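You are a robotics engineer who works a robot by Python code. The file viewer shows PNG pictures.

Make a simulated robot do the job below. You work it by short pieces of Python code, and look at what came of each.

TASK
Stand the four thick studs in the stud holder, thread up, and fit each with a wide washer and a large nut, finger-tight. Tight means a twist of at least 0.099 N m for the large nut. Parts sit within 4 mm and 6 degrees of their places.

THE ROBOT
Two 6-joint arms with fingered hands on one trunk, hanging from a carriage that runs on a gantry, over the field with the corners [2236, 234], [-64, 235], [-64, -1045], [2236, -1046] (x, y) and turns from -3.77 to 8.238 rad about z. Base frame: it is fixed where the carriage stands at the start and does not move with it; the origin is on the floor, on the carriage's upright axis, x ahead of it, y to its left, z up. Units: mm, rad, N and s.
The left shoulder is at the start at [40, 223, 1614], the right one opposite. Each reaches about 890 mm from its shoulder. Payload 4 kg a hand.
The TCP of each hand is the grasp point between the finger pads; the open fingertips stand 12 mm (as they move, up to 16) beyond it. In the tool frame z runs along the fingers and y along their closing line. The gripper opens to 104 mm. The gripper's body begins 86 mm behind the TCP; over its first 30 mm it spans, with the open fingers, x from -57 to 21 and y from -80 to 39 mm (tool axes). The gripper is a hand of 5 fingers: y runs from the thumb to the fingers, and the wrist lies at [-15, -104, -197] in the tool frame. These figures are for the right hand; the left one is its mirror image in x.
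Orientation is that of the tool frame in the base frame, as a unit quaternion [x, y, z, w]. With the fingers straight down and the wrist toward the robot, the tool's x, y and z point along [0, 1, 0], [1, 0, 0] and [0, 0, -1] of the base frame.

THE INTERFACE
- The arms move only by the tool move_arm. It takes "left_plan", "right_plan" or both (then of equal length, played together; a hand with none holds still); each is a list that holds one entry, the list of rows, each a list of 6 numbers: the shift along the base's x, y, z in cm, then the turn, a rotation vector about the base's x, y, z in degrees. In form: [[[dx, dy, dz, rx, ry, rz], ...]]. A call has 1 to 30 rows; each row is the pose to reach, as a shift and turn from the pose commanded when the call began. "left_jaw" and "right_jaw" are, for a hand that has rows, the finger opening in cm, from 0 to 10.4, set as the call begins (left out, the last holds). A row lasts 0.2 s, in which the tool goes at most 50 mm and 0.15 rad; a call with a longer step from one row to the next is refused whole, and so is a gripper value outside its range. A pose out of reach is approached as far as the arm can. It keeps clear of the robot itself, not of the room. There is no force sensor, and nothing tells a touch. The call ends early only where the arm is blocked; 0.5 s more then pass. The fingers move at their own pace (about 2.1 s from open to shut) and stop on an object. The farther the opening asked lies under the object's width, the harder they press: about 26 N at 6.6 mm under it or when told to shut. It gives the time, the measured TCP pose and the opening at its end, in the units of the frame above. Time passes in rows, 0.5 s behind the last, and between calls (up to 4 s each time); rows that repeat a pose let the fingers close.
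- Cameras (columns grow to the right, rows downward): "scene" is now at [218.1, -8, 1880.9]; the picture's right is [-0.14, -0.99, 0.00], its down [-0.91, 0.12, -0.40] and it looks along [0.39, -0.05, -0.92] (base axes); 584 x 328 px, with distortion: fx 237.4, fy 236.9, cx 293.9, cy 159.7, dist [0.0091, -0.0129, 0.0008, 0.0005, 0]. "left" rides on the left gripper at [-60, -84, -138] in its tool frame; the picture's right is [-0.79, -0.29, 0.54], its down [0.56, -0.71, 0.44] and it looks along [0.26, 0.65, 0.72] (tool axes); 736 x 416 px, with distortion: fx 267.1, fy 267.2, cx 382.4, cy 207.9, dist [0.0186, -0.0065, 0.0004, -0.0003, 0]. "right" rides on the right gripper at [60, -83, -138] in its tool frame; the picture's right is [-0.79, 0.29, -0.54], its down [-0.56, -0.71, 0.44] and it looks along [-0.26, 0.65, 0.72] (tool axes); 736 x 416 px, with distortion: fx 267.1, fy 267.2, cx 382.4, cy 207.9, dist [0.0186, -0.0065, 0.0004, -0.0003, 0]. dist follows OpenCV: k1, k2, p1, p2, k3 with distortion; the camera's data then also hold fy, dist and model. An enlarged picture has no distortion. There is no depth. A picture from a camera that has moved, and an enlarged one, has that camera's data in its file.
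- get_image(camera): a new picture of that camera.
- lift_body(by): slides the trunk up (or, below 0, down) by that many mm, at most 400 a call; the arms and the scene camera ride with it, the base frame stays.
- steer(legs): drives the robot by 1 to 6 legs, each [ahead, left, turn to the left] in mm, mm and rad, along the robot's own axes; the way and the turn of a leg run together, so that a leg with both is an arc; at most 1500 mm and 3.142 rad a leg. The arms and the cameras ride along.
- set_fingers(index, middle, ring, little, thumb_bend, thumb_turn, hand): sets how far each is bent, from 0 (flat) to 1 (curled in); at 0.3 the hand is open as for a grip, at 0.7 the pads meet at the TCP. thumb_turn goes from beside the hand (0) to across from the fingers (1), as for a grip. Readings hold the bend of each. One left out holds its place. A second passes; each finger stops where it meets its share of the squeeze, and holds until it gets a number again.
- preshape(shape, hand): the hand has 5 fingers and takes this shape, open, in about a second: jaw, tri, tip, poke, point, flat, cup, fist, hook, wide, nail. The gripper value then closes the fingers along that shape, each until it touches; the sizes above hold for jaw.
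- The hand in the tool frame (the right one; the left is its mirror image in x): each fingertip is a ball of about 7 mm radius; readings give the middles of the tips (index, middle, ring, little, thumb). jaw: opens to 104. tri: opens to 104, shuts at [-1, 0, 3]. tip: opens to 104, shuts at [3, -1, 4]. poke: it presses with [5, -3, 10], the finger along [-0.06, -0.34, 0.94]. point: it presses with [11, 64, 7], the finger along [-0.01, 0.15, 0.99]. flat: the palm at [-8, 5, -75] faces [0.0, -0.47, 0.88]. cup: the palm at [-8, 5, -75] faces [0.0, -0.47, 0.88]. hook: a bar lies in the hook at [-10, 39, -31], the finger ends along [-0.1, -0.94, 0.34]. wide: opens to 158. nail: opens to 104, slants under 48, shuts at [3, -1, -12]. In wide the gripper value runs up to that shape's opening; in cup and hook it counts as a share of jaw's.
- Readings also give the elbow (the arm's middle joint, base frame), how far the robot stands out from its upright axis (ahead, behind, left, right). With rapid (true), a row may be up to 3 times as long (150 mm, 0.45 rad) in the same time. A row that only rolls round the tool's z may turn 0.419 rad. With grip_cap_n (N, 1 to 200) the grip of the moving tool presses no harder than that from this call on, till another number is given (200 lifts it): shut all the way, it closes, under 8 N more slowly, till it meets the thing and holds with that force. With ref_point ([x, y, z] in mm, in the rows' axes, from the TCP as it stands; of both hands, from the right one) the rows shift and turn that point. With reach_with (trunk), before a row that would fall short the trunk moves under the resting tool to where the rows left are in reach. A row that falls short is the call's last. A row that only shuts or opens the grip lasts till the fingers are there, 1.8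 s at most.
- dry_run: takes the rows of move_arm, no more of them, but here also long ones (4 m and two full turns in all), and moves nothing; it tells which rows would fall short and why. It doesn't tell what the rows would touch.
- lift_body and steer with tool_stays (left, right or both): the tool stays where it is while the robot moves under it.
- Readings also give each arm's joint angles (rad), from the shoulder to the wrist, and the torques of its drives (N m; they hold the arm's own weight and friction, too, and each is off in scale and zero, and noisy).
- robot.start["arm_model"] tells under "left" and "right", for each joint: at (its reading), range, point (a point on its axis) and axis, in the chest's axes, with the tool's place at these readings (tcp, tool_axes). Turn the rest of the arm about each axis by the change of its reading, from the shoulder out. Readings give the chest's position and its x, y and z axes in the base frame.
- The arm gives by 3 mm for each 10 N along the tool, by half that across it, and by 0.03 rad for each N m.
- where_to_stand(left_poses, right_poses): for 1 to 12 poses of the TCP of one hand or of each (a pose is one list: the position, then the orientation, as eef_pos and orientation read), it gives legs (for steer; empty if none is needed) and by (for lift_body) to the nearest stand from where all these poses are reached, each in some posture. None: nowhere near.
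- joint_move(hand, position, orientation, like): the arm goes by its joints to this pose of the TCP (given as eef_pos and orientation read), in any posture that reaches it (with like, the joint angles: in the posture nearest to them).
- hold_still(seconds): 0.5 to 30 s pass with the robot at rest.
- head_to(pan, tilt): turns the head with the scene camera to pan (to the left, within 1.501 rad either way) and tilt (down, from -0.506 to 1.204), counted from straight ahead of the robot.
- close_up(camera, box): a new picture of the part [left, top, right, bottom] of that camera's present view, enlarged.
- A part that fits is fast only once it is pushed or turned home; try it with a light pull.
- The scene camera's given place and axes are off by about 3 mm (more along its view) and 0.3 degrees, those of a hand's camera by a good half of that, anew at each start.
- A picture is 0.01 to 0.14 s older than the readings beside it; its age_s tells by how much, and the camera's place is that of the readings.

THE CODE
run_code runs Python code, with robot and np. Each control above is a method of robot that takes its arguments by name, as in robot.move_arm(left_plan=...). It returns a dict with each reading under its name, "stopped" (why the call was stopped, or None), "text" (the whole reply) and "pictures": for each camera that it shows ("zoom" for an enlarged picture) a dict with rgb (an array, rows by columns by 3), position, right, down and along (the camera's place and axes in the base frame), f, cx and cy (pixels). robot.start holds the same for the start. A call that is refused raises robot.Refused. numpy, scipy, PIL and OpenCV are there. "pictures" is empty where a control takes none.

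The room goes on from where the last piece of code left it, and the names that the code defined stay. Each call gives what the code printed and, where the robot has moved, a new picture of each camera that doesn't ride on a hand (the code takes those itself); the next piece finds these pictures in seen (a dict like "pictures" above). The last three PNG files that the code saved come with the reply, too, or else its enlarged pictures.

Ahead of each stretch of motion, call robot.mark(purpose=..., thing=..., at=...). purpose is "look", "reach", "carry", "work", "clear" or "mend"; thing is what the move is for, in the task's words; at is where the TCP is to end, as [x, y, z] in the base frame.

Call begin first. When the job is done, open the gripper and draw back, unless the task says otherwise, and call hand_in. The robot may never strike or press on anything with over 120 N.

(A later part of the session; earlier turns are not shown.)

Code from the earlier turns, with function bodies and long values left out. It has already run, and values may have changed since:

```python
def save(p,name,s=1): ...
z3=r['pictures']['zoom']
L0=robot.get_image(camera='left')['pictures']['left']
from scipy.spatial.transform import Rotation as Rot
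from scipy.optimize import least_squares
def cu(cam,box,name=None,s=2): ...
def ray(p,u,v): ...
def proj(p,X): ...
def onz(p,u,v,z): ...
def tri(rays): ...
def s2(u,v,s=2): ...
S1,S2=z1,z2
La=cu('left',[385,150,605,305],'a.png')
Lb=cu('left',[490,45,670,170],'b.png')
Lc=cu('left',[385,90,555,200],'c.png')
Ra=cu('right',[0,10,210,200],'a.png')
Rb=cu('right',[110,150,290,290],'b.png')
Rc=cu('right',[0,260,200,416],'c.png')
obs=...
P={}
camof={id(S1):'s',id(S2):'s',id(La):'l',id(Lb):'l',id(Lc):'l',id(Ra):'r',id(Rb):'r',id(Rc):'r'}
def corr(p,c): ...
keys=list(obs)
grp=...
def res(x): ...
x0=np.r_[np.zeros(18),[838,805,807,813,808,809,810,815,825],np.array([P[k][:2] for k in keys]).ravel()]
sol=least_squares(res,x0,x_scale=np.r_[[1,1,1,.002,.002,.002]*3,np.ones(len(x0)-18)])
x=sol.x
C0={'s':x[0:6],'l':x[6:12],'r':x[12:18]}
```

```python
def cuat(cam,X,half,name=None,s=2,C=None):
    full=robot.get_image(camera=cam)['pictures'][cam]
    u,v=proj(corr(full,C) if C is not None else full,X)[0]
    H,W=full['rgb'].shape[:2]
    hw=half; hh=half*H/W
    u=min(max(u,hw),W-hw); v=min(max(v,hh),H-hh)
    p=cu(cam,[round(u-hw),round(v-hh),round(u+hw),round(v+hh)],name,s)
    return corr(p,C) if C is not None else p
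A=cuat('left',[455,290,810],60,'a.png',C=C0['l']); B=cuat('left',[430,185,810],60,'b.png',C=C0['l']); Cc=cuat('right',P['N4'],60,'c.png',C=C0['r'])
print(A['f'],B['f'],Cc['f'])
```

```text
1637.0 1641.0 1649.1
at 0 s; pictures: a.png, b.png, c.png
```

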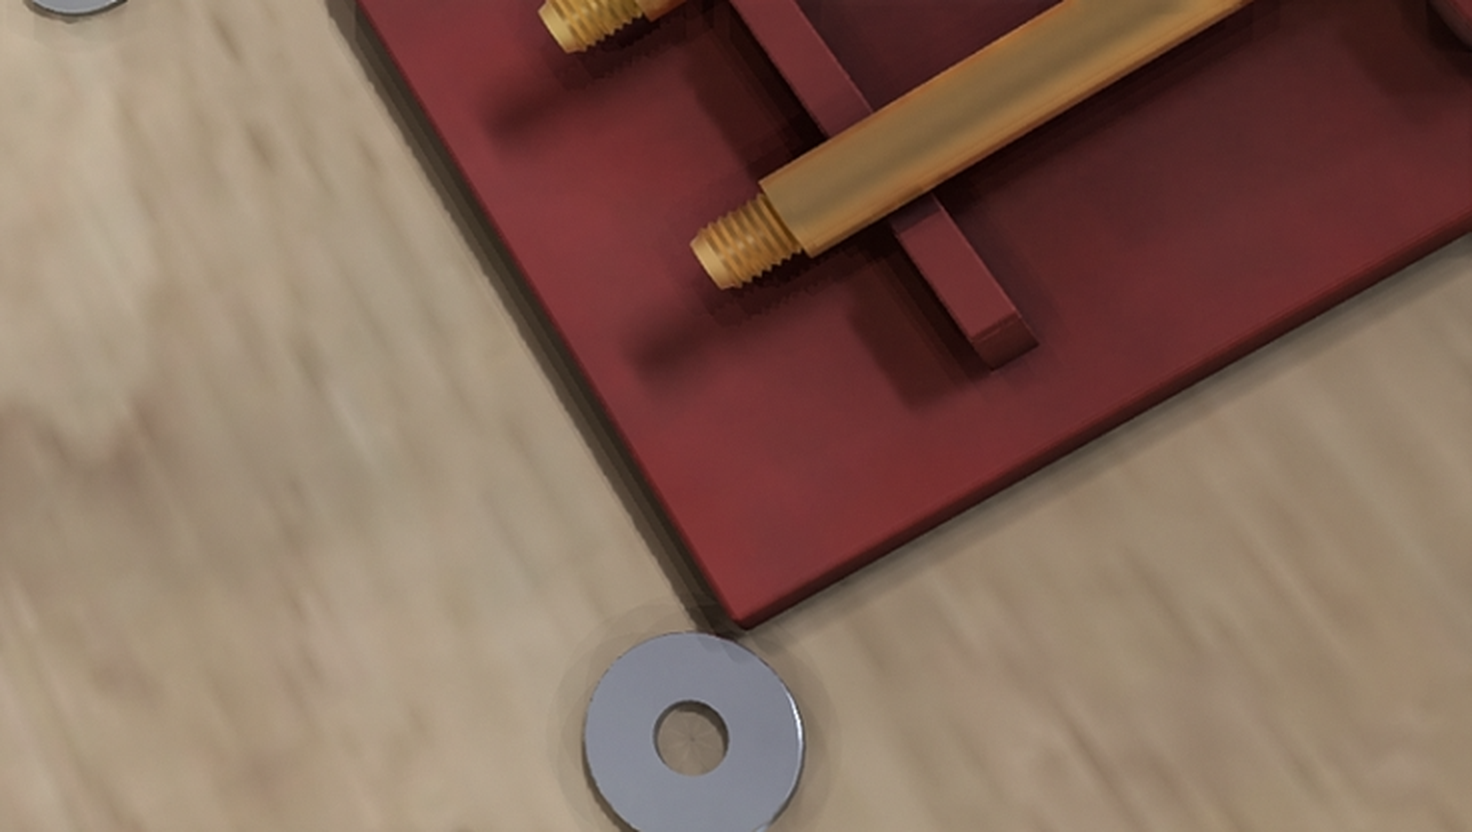

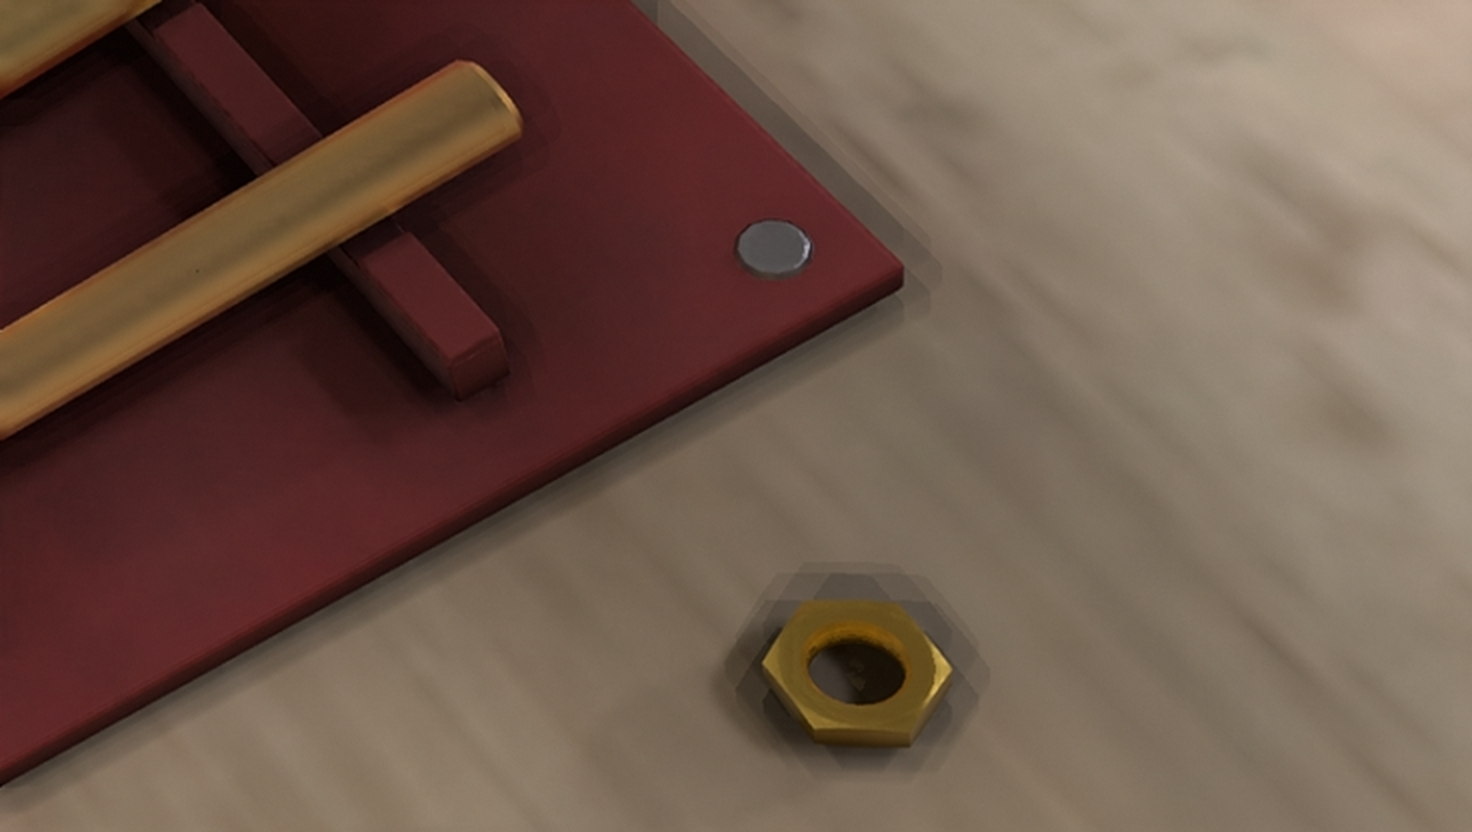

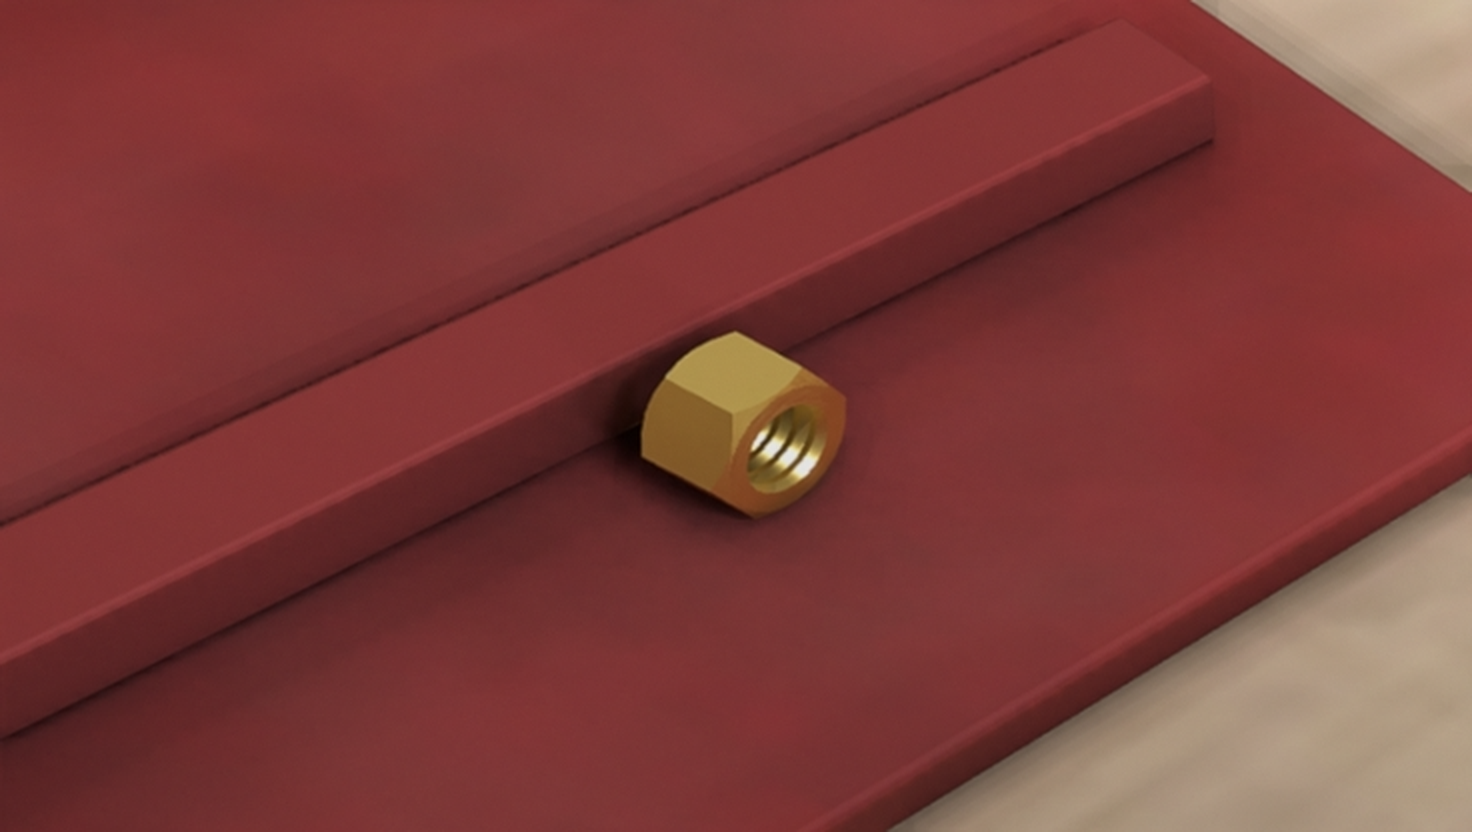

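```python
def Z(p,u,v,z): return onz(p,*s2(u,v),z)
print('washer',Z(A,586,740,800),Z(A,803,740,800),Z(A,654,738,800),Z(A,728,738,800))
print('stud shoulder',Z(A,760,181,820.6),Z(A,812,256,820.6),'tip',Z(A,692,243,820.6),Z(A,724,289,820.6),'thread',Z(A,757,196,820.6),Z(A,800,252,820.6))
print('stud bottom',Z(B,462,61,820.6),Z(B,521,133,820.6))
print('nut',[Z(B,u,v,804.5) for u,v in[(763,665),(806,601),(903,602),(951,668),(910,732),(813,731)]],Z(B,807,663,805),Z(B,906,665,805))
print('rail',Z(A,993,368,802.8),Z(A,1038,344,802.8),[Z(A,977,342,z) for z in (814,818,822)])
print('rail2 base',Z(Cc,1214,139,802.8),Z(Cc,0,738,802.8),[Z(Cc,1212,79,z) for z in (808,810,812)],Z(Cc,1122,18,811))
print('N4',[Z(Cc,u,v,815.8) for u,v in[(666,380),(736,332),(802,366),(731,414)]],Z(Cc,753,519,802.8),Z(Cc,641,456,809.3))
Rc_=corr(Rc,C0['r'])
print('hole',Z(Rc_,285,525,834.5),Z(Rc_,453,480,834.5),Z(Rc_,307,520,833),Z(Rc_,438,484,833))
S=corr(seen['scene'] if 'seen' in globals() and 'scene' in seen else robot.start['pictures']['scene'],C0['s'])
print('bench edge',onz(S,287,137,798.5),onz(S,313,326,798.5),'back',onz(S,169,150,798.5),onz(S,155,326,798.5))
Lf=corr(L0,C0['l'])
print('switch base',[Z(Lf,u,v,798.5) for u,v in[(1040,668),(1118,783)]])
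print('btn',tri([ray(Lf,*s2(935,765)),ray(corr(z3,C0['s']),*s2(388,175))]))
print('box corner',tri([ray(Lf,*s2(972,648)),ray(corr(z3,C0['s']),*s2(458,110))]))
print('sign',tri([ray(Lf,*s2(478,187)),ray(S,151,107)]),tri([ray(Lf,*s2(750,260)),ray(S,209,134)]))
print('switchwall',tri([ray(Lf,*s2(245,150)),ray(S,113,108)]))
```

```text
washer [434.9  324.38 800.  ] [423.6 303.2 800. ] [431.47 317.47 800.  ] [427.61 310.24 800.  ]
stud shoulder [473.07 272.34 820.6 ] [462.39 272.26 820.6 ] tip [470.83 282.5  820.6 ] [464.23 282.32 820.6 ] thread [471.72 273.55 820.6 ] [463.49 273.1  820.6 ]
stud bottom [472.73 182.62 820.6 ] [462.63 183.39 820.6 ]
nut [array([409.99, 198.26, 804.5 ]), array([413.36, 191.25, 804.5 ]), array([409.1 , 184.76, 804.5 ]), array([401.85, 185.73, 804.5 ]), array([398.51, 192.43, 804.5 ]), array([402.56, 198.93, 804.5 ])] [408.13 195.19 805.  ] [403.82 188.63 805.  ]
rail [448.08 263.29 802.8 ] [447.94 257.8  802.8 ] [array([447.37, 263.04, 814.  ]), array([445.89, 263.03, 818.  ]), array([444.42, 263.02, 822.  ])]
rail2 base [775.77 198.62 802.8 ] [662.54 198.69 802.8 ] [array([777.78, 200.22, 808.  ]), array([776.21, 198.84, 810.  ]), array([774.65, 197.47, 812.  ])] [775.39 206.79 811.  ]
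N4 [array([712.35, 192.02, 815.8 ]), array([719.93, 193.04, 815.8 ]), array([720.62, 188.16, 815.8 ]), array([712.92, 187.26, 815.8 ])] [712.88 187.27 802.8 ] [708.66 191.8  809.3 ]
hole [517.74  56.54 834.5 ] [527.06  46.39 834.5 ] [518.75  55.56 833.  ] [526.14  47.66 833.  ]
bench edge [816.84 -59.38 798.5 ] [ -7.3  -56.52 798.5 ] back [820.85 538.04 798.5 ] [ 72.24 537.07 798.5 ]
switch base [array([363.21, 299.9 , 798.5 ]), array([302.03, 296.84, 798.5 ])]
btn (array([330.65, 347.37, 920.82]), [0.3759716762750365, 0.37597167627508493])
box corner (array([372.6 , 316.46, 877.68]), [0.28329877768801576, 0.28329877768799544])
sign (array([ 885.21,  492.26, 1062.13]), [0.49706358284303415, 0.49706358284326235]) (array([885.16, 339.12, 802.98]), [0.6947041308147855, 0.6947041308148926])
switchwall (array([ 789.01,  540.44, 1195.97]), [0.28943434621889985, 0.28943434621882685])
at 0 s; pictures: none, as the robot has not moved
```

```python
AM=robot.start['arm_model']
def rotm(a,t):
    a=np.asarray(a,float); K=np.array([[0,-a[2],a[1]],[a[2],0,-a[0]],[-a[1],a[0],0]]); return np.eye(3)+np.sin(t)*K+(1-np.cos(t))*K@K
JI=[0,1,3,4,5,6]
MD={}
for h in('left','right'):
    m=AM[h]; ax=np.array(m['axis'])[JI]; ax/=np.linalg.norm(ax,axis=1)[:,None]
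    MD[h]=dict(at=np.array(m['at'])[JI],rng=np.array(m['range'])[JI],pt=np.array(m['point'])[JI],ax=ax,tcp=np.array(m['tcp']),R=Rot.from_matrix(np.array(m['tool_axes']).T).as_matrix())
def fk(h,q):
    m=MD[h]; R=np.eye(3); t=np.zeros(3); pts=[];axs=[]
    for i in range(6):
        pts.append(R@m['pt'][i]+t); axs.append(R@m['ax'][i])
        Ri=rotm(m['ax'][i],q[i]-m['at'][i]); t=t+R@(m['pt'][i]-Ri@m['pt'][i]); R=R@Ri
    return R@m['tcp']+t,R@m['R'],np.array(pts),np.array(axs)
def jac(h,q):
    p,R,pts,axs=fk(h,q); return np.vstack([np.cross(axs,p-pts).T,axs.T])
def ik(h,p,R,q0,it=40,lim=True):
    q=np.array(q0,float); rng=MD[h]['rng']
    for _ in range(it):
        pp,RR,pts,axs=fk(h,q)
        e=np.r_[(p-pp)/300,Rot.from_matrix(R@RR.T).as_rotvec()]
        if np.linalg.norm(e)<1e-4: return q,True
        J=np.vstack([np.cross(axs,pp-pts).T/300,axs.T])
        dq=J.T@np.linalg.solve(J@J.T+1e-4*np.eye(6),e)
        n=np.abs(dq).max()
        if n>0.4: dq*=0.4/n
        q=q+dq
        if lim: q=np.clip(q,rng[:,0],rng[:,1])
    return q,False
def Rz(d): return rotm([0,0,1],np.radians(d))
def Rx(d): return rotm([1,0,0],np.radians(d))
def Ry(d): return rotm([0,1,0],np.radians(d))
RD=np.array([[0,1,0],[1,0,0],[0,0,-1.]])
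def down(yaw): return Rz(yaw)@RD   # tool y (thumb->fingers) points along heading yaw
def toc(st,p,R):
    M=Rz(st[3]); return M.T@(np.array(p,float)-np.array(st[:3])),M.T@R
def margin(h,q):
    r=MD[h]['rng']; return float(np.min(np.minimum(q-r[:,0],r[:,1]-q)))
def smin(h,q):
    J=jac(h,q); J[:3]/=300; return np.linalg.svd(J)[1][-1]
rs=np.random.RandomState(0)
def allik(h,p,R,n=25):
    out=[]; r=MD[h]['rng']
    for _ in range(n):
        q,ok=ik(h,p,R,rs.uniform(r[:,0],r[:,1]))
        if ok and not any(np.abs(q-o).max()<0.05 for o in out): out.append(q)
    return out
def rollrange(h,st,p,yaw0,q0,step=10,mm=0.08):
    res=[]
    for sg in(1,-1):
        q=q0.copy(); y=yaw0
        for k in range(45):
            qn,ok=ik(h,*toc(st,p,down(y+sg*step)),q,it=15)
            if not ok or margin(h,qn)<mm or np.abs(qn-q).max()>np.radians(step)*3: break
            q=qn;y+=sg*step
        res.append(y)
    return res
import time; t=time.time()
for h in('left','right'):
  for zc in (1614,1450,1300):
    for dx,dy in((300,0),(300,200),(450,0),(450,200),(200,200),(300,350)):
        sg=1 if h=='left' else -1
        p=np.array([dx,sg*dy,900.]); st=(0,0,zc,0)
        if h=='right': continue
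        o=[]
        for q in allik(h,*toc(st,p,down(-30)),n=12): o.append((q.round(2),rollrange(h,st,p,-30,q)))
        print(h,zc,dx,dy,o)
print(time.time()-t)
```

```text
left 1614 300 0 []
left 1614 300 200 [(array([-0.32, -0.03,  1.48,  0.49, -0.64, -0.86]), [0, -170]), (array([-0.31,  0.17,  1.18, -2.08,  0.47,  1.84]), [-10, -150])]
left 1614 450 0 [(array([ 0.2 , -0.17,  0.65, -2.68,  0.32,  2.2 ]), [-30, -60]), (array([ 0.2 , -0.37,  0.73, -0.12, -0.37, -0.46]), [-30, -30])]
left 1614 450 200 [(array([ 0.11, -0.02,  1.06,  0.48, -0.65, -0.84]), [80, -80])]
left 1614 200 200 [(array([-0.57, -0.03,  1.62,  0.58, -0.56, -0.96]), [0, -170])]
left 1614 300 350 [(array([-0.26,  0.4 ,  0.96, -1.54,  0.55,  1.45]), [0, -160])]
left 1450 300 0 []
left 1450 300 200 [(array([-0.47,  0.39,  1.91, -2.48,  0.84,  2.61]), [-20, -130])]
left 1450 450 0 []
left 1450 450 200 [(array([-0.05, -0.05,  1.75,  0.29, -1.16, -0.58]), [20, -120]), (array([-0.04,  0.27,  1.56, -2.5 ,  0.98,  2.49]), [-20, -140])]
left 1450 200 200 [(array([-0.78, -0.09,  2.25,  0.36, -0.94, -0.73]), [-10, -110]), (array([-0.77,  0.46,  2.04, -2.49,  0.63,  2.64]), [-30, -130])]
left 1450 300 350 [(array([-0.57,  0.6 ,  2.02,  0.73, -0.77, -0.39]), [120, -120]), (array([-0.55,  0.81,  1.67, -1.87,  0.56,  2.34]), [-20, -130])]
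left 1300 300 0 []
left 1300 300 200 []
left 1300 450 0 []
left 1300 450 200 [(array([ 0.06, -0.09,  2.14,  0.23, -1.62, -0.46]), [-10, -80]), (array([ 0.06,  0.41,  1.95, -2.48,  1.37,  2.8 ]), [-30, -100])]
left 1300 200 200 []
left 1300 300 350 []
6.134948492050171
at 0 s; pictures: none, as the robot has not moved
```

```python
t=time.time()
qL0=np.array([-0.276,0.176,1.836,0.134,-0.911,0.059])
for zc in (1600,1520,1440,1360):
    print('zc',zc)
    for dx in (150,250,350,450,550):
        row=[]
        for dy in (150,250,350,450,550):
            st=(0,0,zc,0); p=np.array([dx,dy,905.])
            q,ok=ik('left',*toc(st,p,down(0)),qL0)
            row.append(str(rollrange('left',st,p,0,q)) if ok else '-')
        print(dx,' '.join(f'{s:>13}' for s in row))
print(time.time()-t)
```

```text
zc 1600
150        [0, 0]     [0, -160]     [0, -160]        [0, 0]      [0, -80]
250     [0, -170]   [160, -160]   [160, -160]   [170, -140]      [0, -50]
350    [30, -170]   [150, -160]   [160, -130]    [150, -70]    [120, -20]
450     [80, -90]    [100, -80]    [100, -60]     [90, -30]             -
550        [0, 0]      [0, -30]      [0, -10]             -             -
zc 1520
150             -    [60, -130]   [150, -150]        [0, 0]     [0, -220]
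250             -    [60, -130]   [150, -130]   [150, -140]      [180, 0]
350     [0, -130]   [150, -130]   [150, -130]   [170, -150]    [170, -70]
450     [0, -150]   [150, -140]   [150, -110]    [140, -70]    [120, -30]
550     [70, -80]     [90, -70]     [90, -50]     [80, -30]             -
zc 1440
150             -    [20, -120]        [0, 0]             -             -
250             -    [20, -110]   [120, -120]    [120, -30]             -
350             -    [40, -110]   [120, -110]   [120, -110]   [140, -120]
450        [0, 0]   [130, -110]   [130, -110]   [180, -120]    [150, -60]
550    [10, -110]   [120, -100]    [120, -80]    [110, -60]    [100, -20]
zc 1360
150             -             -             -             -             -
250             -        [0, 0]    [100, -10]             -             -
350             -    [20, -100]   [100, -110]    [100, -40]             -
450             -     [40, -90]   [110, -100]   [110, -100]    [130, -90]
550     [0, -110]   [120, -100]   [150, -110]    [140, -80]    [120, -40]
5.262928009033203
at 0 s; pictures: none, as the robot has not moved
```

```python
qR0=np.array([0.651,-0.119,0.422,2.861,0.443,-2.885])
def horiz(phi): return Rz(phi)@Rx(90)@RD
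# which postures exist for the right arm in a typical place
st=(250,-150,1450,50)
for nm,p,R in [('pick',[520,238,822],down(0)),('ins',[610,52,870],horiz(0)),('ins30',[610,52,870],horiz(30)),('nut',[610,52,905],down(50))]:
    print(nm,toc(st,p,R)[0],[q.round(2) for q in allik('right',*toc(st,p,R),n=30)])
print(MD['right']['rng'])
r=robot.dry_run(right_plan=[[[-25,-25,0,0,0,0]]]); print(r['text'])
```

```text
pick [ 470.78   42.57 -628.  ] []
ins [ 386.14 -145.93 -580.  ] [array([-0.24, -0.17,  0.94, -0.12,  0.86,  1.49])]
ins30 [ 386.14 -145.93 -580.  ] [array([-0.12,  0.21,  0.99,  2.46, -0.95, -0.89]), array([-0.08,  0.04,  0.68, -0.65,  1.1 ,  1.95])]
nut [ 386.14 -145.93 -545.  ] []
[[-1.15  2.97]
 [-0.4   2.57]
 [ 0.03  2.51]
 [-2.86  2.86]
 [-2.01  2.01]
 [-3.    3.  ]]
right hand would fall short: row 1 (row 1: joint 4 at its end (1 is at the shoulder); short by 350.0 mm and 0.0 rad; another posture of the arm reaches the last pose; with reach_with the robot looks for a place from which the rows are in reach)
right fingertips at the last pose, as now bent (base frame): [[427.0, -311.0, 978.0], [428.0, -332.0, 977.0], [428.0, -353.0, 981.0], [424.0, -377.0, 999.0], [310.0, -322.0, 979.0]]
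at 0 s; pictures: scene
```

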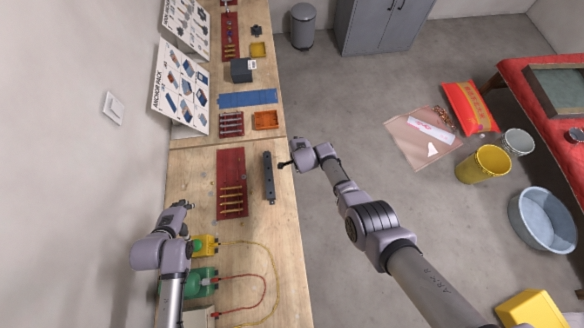

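```python
qRn=np.array([-0.1,0.3,1.6,-0.13,-0.9,-0.06])
def follow(h,st,poses,q0,n=6):
    # poses: list of (p,R); returns min margin, min sigma, last q
    q=q0.copy(); mm=9; ss=9
    for (pa,Ra_),(pb,Rb_) in zip(poses[:-1],poses[1:]):
        rv=Rot.from_matrix(Rb_@Ra_.T).as_rotvec()
        for s in np.linspace(0,1,n+1)[1:]:
            p=np.array(pa)*(1-s)+np.array(pb)*s; R=Rot.from_rotvec(rv*s).as_matrix()@Ra_
            q,ok=ik(h,*toc(st,p,R),q,it=15)
            if not ok: return -1,0,q
            mm=min(mm,margin(h,q)); ss=min(ss,smin(h,q))
    return mm,ss,q
def evalstud(st,phi):
    mm=9;ss=9
    for sx,hx in((573,703),(468,522)):
        q,ok=ik('right',*toc(st,[sx,238,822],down(0)),qRn)
        if not ok: return -1,0
        a,b,q=follow('right',st,[([sx,238,822],down(0)),([sx,238,900],down(0)),([hx,52,930],horiz(phi)),([hx,52,862],horiz(phi))],q,n=4)
        if a<0: return -1,0
        mm=min(mm,a);ss=min(ss,b)
    return mm,ss
t=time.time(); out=[]
for hd in (0,20,40,60,80):
  for X in (50,130,210,290):
    for Y in (-200,-50,100,230):
      for zc in (1380,1450,1520):
        st=(X,Y,zc,hd)
        if toc(st,[468,238,0],RD)[0][1]>-60: continue
        for phi in (0,-30):
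            a,b=evalstud(st,phi)
            if a>0.05: out.append((round(a,2),round(b,2),st,phi))
out.sort(key=lambda o:-min(o[0],o[1]*1.5))
for o in out[:25]: print(o)
print(time.time()-t)
```

```text
6.594730615615845
at 0 s; pictures: none, as the robot has not moved
```

```python
t=time.time()
def best(h,p,R,seeds):
    b=None
    for s in seeds:
        q,ok=ik(h,np.array(p,float),R,s,it=30)
        if ok and (b is None or margin(h,q)>margin(h,b)): b=q
    return b
seeds=[qRn,np.array([-0.24,0.1,1.2,-0.12,0.86,1.49]),np.array([-0.24,0.3,1.2,1.2,-0.5,0.3])]
for dz in (-480,-560,-640):
  for phi in (0,-30,-60,-90):
    print('dz',dz,'phi',phi)
    for dx in (250,350,450,550):
        print('  ',dx,[ (None if (q:=best('right',[dx,dy,dz],horiz(phi),seeds)) is None else q.round(1).tolist()) for dy in (0,-150,-300)])
print(time.time()-t)
```

```text
dz -480 phi 0
   250 [[-0.6, -0.0, 1.8, 1.8, -1.0, -0.4], [-0.5, 0.2, 1.3, -0.9, 1.2, 2.3], [-0.4, 0.5, 1.1, -0.6, 1.4, 2.3]]
   350 [[-0.3, -0.0, 1.7, 1.7, -0.9, -0.3], [-0.3, 0.4, 1.5, 2.2, -1.0, -0.4], [-0.1, 0.5, 0.9, -0.8, 1.4, 2.4]]
   450 [[-0.0, -0.0, 1.4, 1.7, -0.9, -0.2], [0.0, 0.3, 1.3, 2.0, -1.0, -0.3], [0.2, 0.5, 0.9, 2.3, -1.3, -0.4]]
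   550 [[0.3, -0.0, 0.9, 1.8, -0.9, -0.4], [0.4, 0.2, 0.8, 2.0, -1.1, -0.4], None]
dz -480 phi -30
   250 [[-0.7, -0.2, 1.8, 2.3, -0.7, -1.0], [-0.7, -0.0, 1.5, -0.6, 0.9, 1.9], [-0.7, 0.3, 1.4, -0.2, 0.9, 2.0]]
   350 [[-0.5, -0.2, 1.7, 2.1, -0.6, -0.8], [-0.5, -0.0, 1.4, -0.6, 0.7, 2.1], [-0.5, 0.3, 1.3, -0.3, 0.8, 2.1]]
   450 [[-0.3, -0.2, 1.6, 1.9, -0.5, -0.6], [-0.3, 0.2, 1.6, 2.3, -0.5, -0.6], [-0.2, 0.3, 1.1, -0.5, 0.8, 2.2]]
   550 [[0.0, -0.2, 1.3, 2.0, -0.4, -0.6], [0.0, 0.2, 1.3, 2.2, -0.5, -0.5], [0.2, 0.3, 0.7, -0.6, 0.9, 2.2]]
dz -480 phi -60
   250 [None, [-0.8, -0.3, 1.6, -0.2, 0.8, 1.5], [-0.8, 0.1, 1.7, 0.3, 0.7, 1.4]]
   350 [None, [-0.6, -0.3, 1.6, -0.1, 0.6, 1.4], [-0.6, 0.1, 1.6, 0.3, 0.5, 1.3]]
   450 [None, [-0.3, -0.3, 1.5, 0.0, 0.5, 1.2], [-0.3, 0.1, 1.5, 0.4, 0.4, 1.3]]
   550 [None, [-0.1, -0.3, 1.3, 0.3, 0.4, 1.1], [-0.0, 0.1, 1.3, 0.4, 0.4, 1.3]]
dz -480 phi -90
   250 [None, None, [-0.8, -0.2, 1.8, 0.7, 0.8, 0.8]]
   350 [None, None, [-0.5, -0.2, 1.8, 1.0, 0.7, 0.6]]
   450 [None, None, [-0.3, -0.1, 1.6, 1.1, 0.7, 0.4]]
   550 [None, None, [-0.0, -0.1, 1.4, 1.2, 0.7, 0.3]]
dz -560 phi 0
   250 [[-0.4, -0.0, 1.4, 2.0, -1.0, -0.7], [-0.4, 0.3, 1.2, 2.3, -1.2, -0.7], [-0.2, 0.5, 0.8, 2.5, -1.5, -0.8]]
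   350 [[-0.1, -0.0, 1.2, 1.9, -1.0, -0.6], [-0.1, 0.3, 1.1, 2.2, -1.2, -0.6], None]
   450 [[0.2, -0.0, 0.8, 2.0, -1.0, -0.7], [0.3, 0.2, 0.6, 2.1, -1.3, -0.7], None]
   550 [None, None, None]
dz -560 phi -30
   250 [[-0.5, -0.1, 1.3, 2.5, -0.9, -1.2], [-0.5, -0.0, 1.1, -0.5, 1.0, 1.8], [-0.4, 0.3, 0.9, -0.3, 1.2, 1.9]]
   350 [[-0.3, -0.1, 1.2, 2.5, -0.7, -1.2], [-0.3, -0.0, 1.0, -0.5, 0.9, 1.9], [-0.2, 0.2, 0.8, -0.4, 1.1, 2.0]]
   450 [[-0.1, -0.1, 1.0, 2.5, -0.7, -1.1], [-0.0, -0.0, 0.8, -0.5, 0.9, 1.9], [0.1, 0.2, 0.5, -0.5, 1.2, 2.0]]
   550 [None, [0.3, 0.2, 0.5, 2.6, -0.9, -1.0], None]
dz -560 phi -60
   250 [None, [-0.6, -0.3, 1.2, -0.0, 1.0, 1.4], [-0.6, 0.0, 1.2, 0.2, 0.9, 1.5]]
   350 [None, [-0.4, -0.3, 1.2, 0.0, 0.8, 1.3], [-0.4, 0.0, 1.2, 0.2, 0.8, 1.5]]
   450 [None, [-0.2, -0.2, 1.0, 0.1, 0.7, 1.2], [-0.1, 0.0, 1.0, 0.2, 0.7, 1.5]]
   550 [None, [0.2, -0.2, 0.6, 0.2, 0.8, 1.2], [0.2, 0.0, 0.6, 0.2, 0.8, 1.5]]
dz -560 phi -90
   250 [None, None, [-0.6, -0.2, 1.4, 0.7, 1.0, 1.0]]
   350 [None, None, [-0.4, -0.1, 1.3, 0.8, 0.9, 0.8]]
   450 [None, [-0.0, -0.4, 0.9, 0.7, 1.1, 0.8], [-0.1, -0.1, 1.1, 0.9, 0.9, 0.8]]
   550 [None, None, [0.2, -0.1, 0.7, 0.9, 0.9, 0.8]]
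dz -640 phi 0
   250 [[-0.0, 0.0, 0.5, 2.2, -1.3, -1.2], None, None]
   350 [None, None, None]
   450 [None, None, None]
   550 [None, None, None]
dz -640 phi -30
   250 [None, [-0.2, 0.2, 0.5, 2.8, -1.3, -1.3], None]
   350 [None, None, None]
   450 [None, None, None]
   550 [None, None, None]
dz -640 phi -60
   250 [None, [-0.2, -0.2, 0.3, 0.1, 1.4, 1.4], None]
   350 [None, None, None]
   450 [None, None, None]
   550 [None, None, None]
dz -640 phi -90
   250 [None, None, [-0.2, -0.1, 0.6, 0.6, 1.3, 1.2]]
   350 [None, None, None]
   450 [None, None, None]
   550 [None, None, None]
5.591168165206909
at 0 s; pictures: none, as the robot has not moved
```

```python
t=time.time()
for dz in (-520,-580):
  for yaw in (0,-30,-60,-90):
    print('dz',dz,'yaw',yaw)
    for dx in (350,450,550):
        row=[]
        for dy in (0,-100,-200,-300):
            q=best('right',[dx,dy,dz],down(yaw),[qRn,np.array([-0.1,0.3,1.6,0.5,-1.2,-0.9])])
            row.append(None if q is None else q.round(1).tolist())
        print('  ',dx,row)
print(time.time()-t)
```

```text
dz -520 yaw 0
   350 [None, None, [-0.4, -0.3, 2.1, -0.2, -1.0, -0.2], [-0.4, 0.1, 2.1, 0.1, -1.0, 0.1]]
   450 [None, None, [-0.1, -0.2, 1.8, -0.2, -1.1, -0.1], [-0.1, 0.1, 1.8, 0.1, -1.1, 0.0]]
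   550 [None, None, [0.2, -0.2, 1.5, -0.2, -1.0, 0.0], [0.2, 0.1, 1.5, 0.1, -1.1, -0.0]]
dz -520 yaw -30
   350 [None, None, None, [-0.4, -0.1, 2.0, -0.4, -1.1, 0.6]]
   450 [None, None, [-0.1, -0.4, 1.7, -0.7, -1.0, 0.6], [-0.1, -0.1, 1.7, -0.4, -1.1, 0.6]]
   550 [None, None, [0.2, -0.3, 1.3, -0.7, -1.0, 0.7], [0.2, -0.0, 1.4, -0.4, -1.1, 0.6]]
dz -520 yaw -60
   350 [None, None, None, [-0.3, -0.2, 1.9, -0.8, -1.3, 1.1]]
   450 [None, None, None, [0.0, -0.2, 1.6, -0.7, -1.3, 1.1]]
   550 [None, None, [0.3, -0.3, 1.1, -0.9, -1.3, 1.3], [0.3, -0.1, 1.2, -0.7, -1.3, 1.2]]
dz -520 yaw -90
   350 [None, None, None, [-0.1, -0.2, 1.7, -0.9, -1.6, 1.5]]
   450 [None, None, [0.2, -0.4, 1.3, -1.0, -1.6, 1.7], [0.2, -0.2, 1.4, -0.8, -1.6, 1.6]]
   550 [None, None, [0.5, -0.3, 0.8, -0.9, -1.5, 1.9], [0.5, -0.1, 0.9, -0.8, -1.5, 1.7]]
dz -580 yaw 0
   350 [None, None, [-0.4, -0.2, 1.9, -0.2, -0.8, -0.1], [-0.4, 0.1, 1.9, 0.1, -0.8, 0.0]]
   450 [None, None, [-0.1, -0.2, 1.6, -0.2, -0.9, -0.0], [-0.1, 0.1, 1.6, 0.1, -0.9, 0.0]]
   550 [None, [0.2, -0.3, 1.2, -0.5, -0.8, 0.2], [0.2, -0.2, 1.3, -0.2, -0.8, 0.1], [0.2, 0.1, 1.3, 0.1, -0.9, -0.0]]
dz -580 yaw -30
   350 [None, None, [-0.4, -0.4, 1.7, -0.7, -0.8, 0.7], [-0.4, -0.1, 1.8, -0.5, -0.9, 0.7]]
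   450 [None, None, [-0.1, -0.3, 1.5, -0.7, -0.9, 0.7], [-0.1, -0.1, 1.5, -0.4, -0.9, 0.7]]
   550 [None, [0.3, -0.4, 1.0, -1.0, -0.9, 1.0], [0.2, -0.2, 1.1, -0.7, -0.9, 0.8], [0.2, -0.0, 1.2, -0.5, -0.9, 0.7]]
dz -580 yaw -60
   350 [None, None, None, [-0.3, -0.2, 1.7, -0.8, -1.1, 1.2]]
   450 [None, None, [0.0, -0.3, 1.3, -1.0, -1.1, 1.4], [0.0, -0.1, 1.4, -0.8, -1.1, 1.3]]
   550 [None, None, [0.4, -0.3, 0.9, -0.9, -1.1, 1.5], [0.3, -0.1, 1.0, -0.8, -1.1, 1.3]]
dz -580 yaw -90
   350 [None, None, None, [-0.1, -0.2, 1.5, -0.9, -1.4, 1.7]]
   450 [None, None, [0.2, -0.3, 1.1, -1.0, -1.5, 1.9], [0.2, -0.2, 1.2, -0.8, -1.4, 1.7]]
   550 [None, None, [0.6, -0.3, 0.5, -0.9, -1.4, 2.0], [0.5, -0.1, 0.7, -0.8, -1.3, 1.9]]
2.5207464694976807
at 0 s; pictures: none, as the robot has not moved
```

```python
t=time.time(); out=[]
def stance(hd,pc,zc,ref=(520,238)):
    v=Rz(hd)@np.array([pc[0],pc[1],0]); return (round(ref[0]-v[0]),round(ref[1]-v[1]),zc,hd)
for hd in (30,45,60,75,90):
  for pc in ((380,-290),(460,-250),(460,-320),(540,-230),(540,-300)):
    for zc in (1300,1360,1420):
        st=stance(hd,pc,zc)
        if st[0]<-64 or st[1]>235: continue
        for phi in (-45,-20,0,25,50):
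            a,b=evalstud(st,phi)
            if a>0.0: out.append((round(a,2),round(b,2),st,phi))
out.sort(key=lambda o:-min(o[0],o[1]*1.5))
for o in out[:25]: print(o)
print(len(out),time.time()-t)
```

```text
0 11.19425082206726
at 0 s; pictures: none, as the robot has not moved
```

```python
for hd,pc,zc,phi in((60,(460,-250),1330,0),(75,(540,-260),1330,25),(90,(540,-280),1330,50)):
    st=stance(hd,pc,zc); print(st)
    for sx,hx in((573,703),(468,522)):
        q,ok=ik('right',*toc(st,[sx,238,822],down(0)),qRn); print(' pick',toc(st,[sx,238,822],RD)[0],q,ok)
        a,b,q=follow('right',st,[([sx,238,822],down(0)),([sx,238,900],down(0))],q); print(' lift',a,q)
        pa,pb=np.array([sx,238,900.]),np.array([hx,52,930.]); rv=Rot.from_matrix(horiz(phi)@down(0).T).as_rotvec()
        for s in np.linspace(0,1,9)[1:]:
            q,ok=ik('right',*toc(st,pa+(pb-pa)*s,Rot.from_rotvec(rv*s).as_matrix()@down(0)),q); print('   ',s,q,ok)
        print(' ins',toc(st,[hx,52,862],RD)[0],[x.round(2) for x in allik('right',*toc(st,[hx,52,862],horiz(phi)))])
```

```text
(73, -35, 1330, 60)
 pick [ 486.42 -296.51 -508.  ] [ 0.13 -0.16  1.5  -0.73 -1.32  1.11] True
 lift 0.21206751044689148 [ 0.17 -0.19  1.7  -0.74 -1.51  0.95]
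    0.125 [ 0.05 -0.07  1.88 -0.53 -1.43  1.04] True
    0.25 [-0.09  0.09  2.01 -0.32 -1.29  1.21] True
    0.375 [-0.26  0.29  2.06 -0.18 -1.06  1.46] True
    0.5 [-0.43  0.49  2.03 -0.18 -0.74  1.82] True
    0.625 [-0.57  0.67  1.86 -0.58 -0.39  2.52] True
    0.75 [-0.69  1.    1.63 -1.6  -0.39  3.  ] False
    0.875 [-0.74  1.11  1.5  -1.89 -0.61  3.  ] False
    1.0 [-0.73  1.1   1.37 -2.04 -0.81  3.  ] False
 ins [ 390.34 -502.1  -468.  ] [array([-0.4 ,  0.74,  1.09, -2.62, -0.77, -1.24]), array([-0.42,  0.53,  1.33,  0.56,  0.63,  1.61])]
 pick [ 433.92 -205.58 -508.  ] [-0.03 -0.4   1.59 -1.01 -1.25  1.14] False
 lift -1 [-0.03 -0.4   1.63 -1.01 -1.27  1.1 ]
    0.125 [-0.12 -0.4   1.98 -0.89 -1.25  0.93] False
    0.25 [-0.26 -0.4   2.13 -0.69 -1.12  0.98] False
    0.375 [-0.41 -0.3   2.23 -0.49 -0.96  1.1 ] True
    0.5 [-0.57 -0.13  2.25 -0.37 -0.73  1.35] True
    0.625 [-0.71  0.07  2.16 -0.54 -0.41  1.85] True
    0.75 [-0.82  0.5   1.94 -1.6  -0.37  3.  ] False
    0.875 [-0.88  0.7   1.84 -1.95 -0.59  3.  ] False
    1.0 [-0.9   0.76  1.74 -2.11 -0.82  3.  ] False
 ins [ 299.84 -345.35 -468.  ] [array([-0.71,  0.21,  1.71,  0.47,  0.6 ,  1.34]), array([-0.7 ,  0.5 ,  1.48, -2.52, -0.78, -1.63])]
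(129, -216, 1330, 75)
 pick [ 553.45 -311.37 -508.  ] [ 0.4  -0.12  1.12 -0.75 -1.41  1.43] True
 lift 0.2676464470214342 [ 0.43 -0.13  1.33 -0.75 -1.59  1.27]
    0.125 [ 0.27 -0.06  1.6  -0.58 -1.5   1.27] True
    0.25 [ 0.11  0.07  1.8  -0.37 -1.38  1.33] True
    0.375 [-0.07  0.24  1.93 -0.16 -1.19  1.48] True
    0.5 [-0.26  0.44  1.96 -0.04 -0.88  1.71] True
    0.625 [-0.42  0.6   1.89 -0.13 -0.48  2.06] True
    0.75 [-0.5   0.68  1.61 -0.77 -0.03  2.86] False
    0.875 [-0.57  0.68  1.84  0.8   0.11  1.33] False
    1.0 [-0.53  0.7   1.55  0.57  0.55  1.69] True
 ins [ 407.43 -485.08 -468.  ] [array([-0.32,  0.52,  1.14,  0.16,  0.75,  1.95])]
 pick [ 526.27 -209.95 -508.  ] [ 0.33 -0.33  1.16 -0.96 -1.44  1.51] True
 lift 0.02518723075182805 [ 0.35 -0.38  1.36 -0.99 -1.59  1.33]
    0.125 [ 0.18 -0.38  1.64 -0.9  -1.44  1.27] True
    0.25 [ 0.02 -0.36  1.85 -0.75 -1.29  1.25] True
    0.375 [-0.14 -0.29  2.02 -0.56 -1.13  1.27] True
    0.5 [-0.3  -0.17  2.11 -0.37 -0.92  1.35] True
    0.625 [-0.45 -0.02  2.13 -0.24 -0.64  1.51] True
    0.75 [-0.57  0.13  2.04 -0.35 -0.27  1.87] True
    0.875 [-0.63  0.16  1.95 -0.24  0.07  1.87] False
    1.0 [-0.67  0.27  1.92  0.37  0.33  1.44] True
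 ins [ 360.58 -310.25 -468.  ] [array([-0.55,  0.19,  1.58,  0.1 ,  0.54,  1.65]), array([-0.54,  0.51,  1.48, -2.78, -0.63, -1.42])]
(240, -302, 1330, 90)
 pick [ 540. -333. -508.] [ 0.44 -0.08  1.06 -0.72 -1.54  1.65] True
 lift 0.28398513694712824 [ 0.47 -0.1   1.27 -0.74 -1.72  1.49]
    0.125 [ 0.28 -0.03  1.6  -0.58 -1.63  1.44] True
    0.25 [ 0.09  0.09  1.84 -0.36 -1.5   1.48] True
    0.375 [-0.12  0.28  2.   -0.13 -1.29  1.62] True
    0.5 [-0.36  0.52  2.05  0.   -0.92  1.86] True
    0.625 [-0.58  0.72  1.95 -0.18 -0.43  2.29] True
    0.75 [-0.69  0.71  1.82 -0.08 -0.05  2.2 ] False
    0.875 [-0.77  0.93  1.86  1.11  0.41  1.22] True
    1.0 [-0.64  0.74  1.5   0.35  0.74  1.9 ] True
 ins [ 354. -463. -468.] [array([-0.41,  0.56,  1.11,  0.02,  0.93,  2.07])]
 pick [ 540. -228. -508.] [ 0.46 -0.28  0.98 -0.89 -1.57  1.76] True
 lift 0.08839241878832277 [ 0.47 -0.31  1.2  -0.93 -1.73  1.59]
    0.125 [ 0.28 -0.33  1.53 -0.88 -1.58  1.49] True
    0.25 [ 0.09 -0.33  1.79 -0.76 -1.41  1.42] True
    0.375 [-0.08 -0.28  1.99 -0.57 -1.23  1.38] True
    0.5 [-0.26 -0.18  2.12 -0.34 -1.02  1.4 ] True
    0.625 [-0.43 -0.03  2.16 -0.14 -0.73  1.47] True
    0.75 [-0.57  0.13  2.12  0.01 -0.36  1.55] True
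    0.875 [-0.66  0.26  2.08  0.43 -0.04  1.3 ] True
    1.0 [-0.75  0.45  2.16  1.23  0.07  0.67] False
 ins [ 354. -282. -468.] [array([-0.53,  0.22,  1.5 , -0.19,  0.64,  1.91])]
at 0 s; pictures: none, as the robot has not moved
```

```python
qI=np.array([-0.45,0.4,1.3,0.1,0.8,1.8]); qP=np.array([0.3,-0.1,1.2,-0.7,-1.3,1.3])
def m_(h,st,p,R,seed):
    q,ok=ik(h,*toc(st,p,R),seed,it=25)
    return (min(margin(h,q),2*smin(h,q)) if ok else -1),q
parts={'W1':[65],'W2':[90,60],'W3':[90,60],'W4':[0,20,180],'N1':[90,60],'N2':[30,150],'N3':[30,150],'N4':[0,180]}
t=time.time(); out=[]
for hd in (60,70,80,90):
  for X in (60,110,160,210,260):
    for Y in (-170,-220,-270):
      for zc in (1350,1400):
        st=(X,Y,zc,hd)
        a=min(m_('right',st,[sx,243,z],down(0),qP)[0] for sx in(468,573) for z in (822,900))
        if a<0.08: continue
        b=max((min(m_('right',st,[hx,52,z],horiz(phi),qI)[0] for hx in(522,703) for z in (866,930)),phi) for phi in (0,20,40))
        if b[0]<0.08: continue
        c={k:round(max(m_('right',st,[*P[k][:2],795],down(y),qRn)[0] for y in ys),2) for k,ys in parts.items()}
        rr=[]
        for hx in(522,703):
            m,q=m_('right',st,[hx,52,895],down(hd),qRn); rr.append(rollrange('right',st,[hx,52,895],hd,q) if m>0 else None)
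        out.append((round(a,2),round(b[0],2),b[1],st,min(c.values()),min(c,key=c.get),rr))
out.sort(key=lambda o:-min(o[0],o[1],o[4]))
for o in out[:30]: print(o)
print(len(out),time.time()-t)
print('hole bottom',[ (d,np.linalg.norm(Z(Rc_,378,510,834.5-d)[:2]-P['H1'][:2]).round(2)) for d in (20,25,28,30,32)])
```

```text
(0.35, 0.31, 0, (110, -170, 1400, 90), np.float64(0.41), 'W3', [[90, -20], None])
(0.26, 0.3, 0, (110, -220, 1350, 90), np.float64(0.38), 'W3', [None, None])
(0.24, 0.39, 0, (160, -220, 1400, 90), np.float64(0.25), 'W3', [[210, -20], None])
(0.22, 0.29, 0, (160, -220, 1350, 90), 0.3, 'W1', [[110, -10], None])
(0.21, 0.32, 0, (160, -170, 1400, 90), 0.31, 'W1', [[220, -30], None])
(0.22, 0.19, 0, (60, -170, 1350, 90), np.float64(0.44), 'W3', [None, None])
(0.24, 0.18, 0, (110, -170, 1350, 90), 0.42, 'W1', [None, None])
(0.19, 0.17, 0, (160, -170, 1350, 90), 0.29, 'W1', [None, None])
(0.15, 0.33, 0, (110, -170, 1350, 80), 0.25, 'W1', [[110, -20], None])
(0.14, np.float64(0.35), 40, (210, -270, 1350, 90), 0.18, 'N1', [[200, -20], None])
(0.29, 0.34, 0, (60, -170, 1350, 80), np.float64(0.13), 'W3', [None, None])
(0.12, 0.38, 20, (210, -220, 1400, 90), 0.19, 'N1', [[210, -30], None])
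(0.09, 0.29, 40, (210, -220, 1350, 90), 0.15, 'N1', [[210, -20], None])
(0.08, 0.3, 40, (210, -170, 1400, 90), 0.17, 'N1', [[210, -30], None])
(0.24, 0.42, 0, (160, -270, 1350, 90), np.float64(0.03), 'W3', [[200, -10], None])
(0.11, np.float64(0.31), 20, (60, -170, 1350, 70), -1, 'W3', [[180, -30], [160, -50]])
(0.13, np.float64(0.26), 0, (60, -170, 1400, 70), -1, 'W3', [[180, -40], [170, -70]])
(0.11, np.float64(0.29), 20, (60, -220, 1350, 70), -1, 'W3', [[170, -30], [170, -60]])
(0.14, np.float64(0.23), 0, (60, -220, 1400, 70), -1, 'W2', [[170, -40], [150, -90]])
(0.3, np.float64(0.29), 0, (60, -170, 1400, 80), -1, 'W3', [[200, -30], [80, -60]])
(0.28, np.float64(0.31), 0, (60, -220, 1350, 80), -1, 'W3', [[190, -20], [80, -40]])
(0.29, np.float64(0.26), 0, (60, -220, 1400, 80), -1, 'W3', [[190, -30], [170, -70]])
(0.28, np.float64(0.27), 0, (60, -270, 1350, 80), -1, 'W2', [[180, -20], [170, -50]])
(np.float64(0.16), np.float64(0.23), 0, (60, -270, 1400, 80), -1, 'W2', [[190, -30], [150, -80]])
(0.18, np.float64(0.35), 0, (110, -170, 1400, 80), -1, 'W3', [[200, -30], [90, -40]])
(0.17, np.float64(0.35), 0, (110, -220, 1350, 80), -1, 'W3', [[190, -20], [100, -30]])
(0.19, np.float64(0.32), 0, (110, -220, 1400, 80), -1, 'W3', [[190, -30], [190, -50]])
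(0.18, np.float64(0.31), 0, (110, -270, 1350, 80), -1, 'W3', [[180, -20], [180, -30]])
(0.2, np.float64(0.29), 0, (110, -270, 1400, 80), -1, 'W2', [[190, -30], [190, -60]])
(0.08, np.float64(0.35), 20, (160, -220, 1400, 80), -1, 'W3', [[190, -30], [190, -40]])
41 17.635290384292603
hole bottom [(20, np.float64(3.39)), (25, np.float64(4.52)), (28, np.float64(5.2)), (30, np.float64(5.66)), (32, np.float64(6.11))]
at 0 s; pictures: none, as the robot has not moved
```

```python
ST=(165,-215,1395,90)
def quat(R): return Rot.from_matrix(R).as_quat()
def Rq(q): return Rot.from_quat(q).as_matrix()
def campose(h,p,R):
    if h=='left': o=[-60,-84,-138]; r=[-0.79,-0.29,0.54]; d=[0.56,-0.71,0.44]; a=[0.26,0.65,0.72]
    else: o=[60,-83,-138]; r=[-0.79,0.29,-0.54]; d=[-0.56,-0.71,0.44]; a=[-0.26,0.65,0.72]
    return dict(position=np.array(p)+R@o,right=R@r,down=R@d,along=R@a,f=267.1,cx=382.4,cy=207.9)
out=[]
for x in (60,110,160,210):
  for y in (40,100,160,220):
    for z in (960,1000):
      for yaw in (0,20,40,60):
        for pit in (35,50,65):
            R=Rz(yaw)@Ry(-pit)@RD; p=[x,y,z]
            c=campose('left',p,R); uv=proj(c,[[522,52,835],[703,52,835],[522,52,930],[703,52,930]])
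            if not((uv[:,0]>430).all() and (uv[:,0]<670).all() and (uv[:,1]>45).all() and (uv[:,1]<370).all()): continue
            m,q=m_('left',ST,p,R,qL0)
            if m>0.1: out.append((round(np.linalg.norm(c['position']-[610,52,880])),round(m,2),p,yaw,pit,c['position'].round(),uv.round().mean(0),q))
out.sort(key=lambda o:o[0])
for o in out[:15]: print(o)
print(len(out))
# nut runner height
z3c=corr(z3,C0['s'])
print(onz(z3c,*s2(470,380),900),onz(z3c,*s2(470,380),1000))
```

```text
(534, 0.28, [210, 160, 960], 20, 65, array([ 80.,  49., 942.]), array([622.5, 208.5]), array([-0.18, -0.12,  1.71,  1.69, -1.26, -1.69]))
(538, 0.27, [210, 100, 960], 20, 65, array([ 80., -11., 942.]), array([580.  , 229.25]), array([-0.35, -0.13,  1.84,  1.69, -1.28, -1.72]))
(540, 0.16, [210, 160, 960], 20, 50, array([ 80.,  49., 984.]), array([578.  , 162.75]), array([-0.22, -0.24,  1.91,  1.25, -1.31, -1.44]))
(543, 0.13, [210, 100, 960], 20, 50, array([ 80., -11., 984.]), array([540.25, 182.75]), array([-0.39, -0.28,  2.05,  1.25, -1.35, -1.49]))
(543, 0.2, [210, 220, 960], 20, 50, array([ 80., 109., 984.]), array([623., 139.]), array([-0.04, -0.2 ,  1.75,  1.27, -1.27, -1.41]))
(544, 0.23, [210, 100, 1000], 20, 65, array([ 80., -11., 982.]), array([598.25, 251.25]), array([-0.39, -0.17,  2.  ,  1.62, -1.29, -1.6 ]))
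(548, 0.26, [210, 40, 960], 20, 65, array([ 80., -71., 942.]), array([544., 247.]), array([-0.51, -0.14,  1.94,  1.7 , -1.31, -1.78]))
(549, 0.11, [210, 160, 1000], 20, 50, array([  80.,   49., 1024.]), array([593.  , 183.25]), array([-0.23, -0.29,  2.04,  1.18, -1.37, -1.33]))
(553, 0.17, [160, 100, 960], 40, 50, array([ 76., -49., 984.]), array([643.75, 126.  ]), array([-0.59, -0.23,  2.17,  1.32, -1.  , -1.54]))
(554, 0.22, [210, 40, 1000], 20, 65, array([ 80., -71., 982.]), array([560.  , 267.75]), array([-0.56, -0.18,  2.09,  1.64, -1.33, -1.66]))
(564, 0.31, [210, 100, 960], 0, 65, array([ 49.,  40., 942.]), array([504.25, 267.5 ]), array([-0.13, -0.09,  1.67,  1.69, -1.59, -1.6 ]))
(566, 0.32, [210, 160, 960], 0, 65, array([ 49., 100., 942.]), array([534.75, 250.5 ]), array([ 0.04, -0.08,  1.48,  1.7 , -1.57, -1.62]))
(567, 0.17, [160, 40, 960], 40, 50, array([  76., -109.,  984.]), array([597., 148.]), array([-0.76, -0.23,  2.24,  1.41, -1.01, -1.66]))
(569, 0.29, [210, 40, 960], 0, 65, array([ 49., -20., 942.]), array([475.25, 283.25]), array([-0.3 , -0.11,  1.81,  1.68, -1.61, -1.63]))
(569, 0.21, [210, 100, 960], 0, 50, array([ 50.,  40., 984.]), array([471.5 , 220.75]), array([-0.17, -0.19,  1.88,  1.34, -1.64, -1.44]))
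155
[200.95 299.99 900.  ] [ 202.8   268.45 1000.  ]
at 0 s; pictures: none, as the robot has not moved
```

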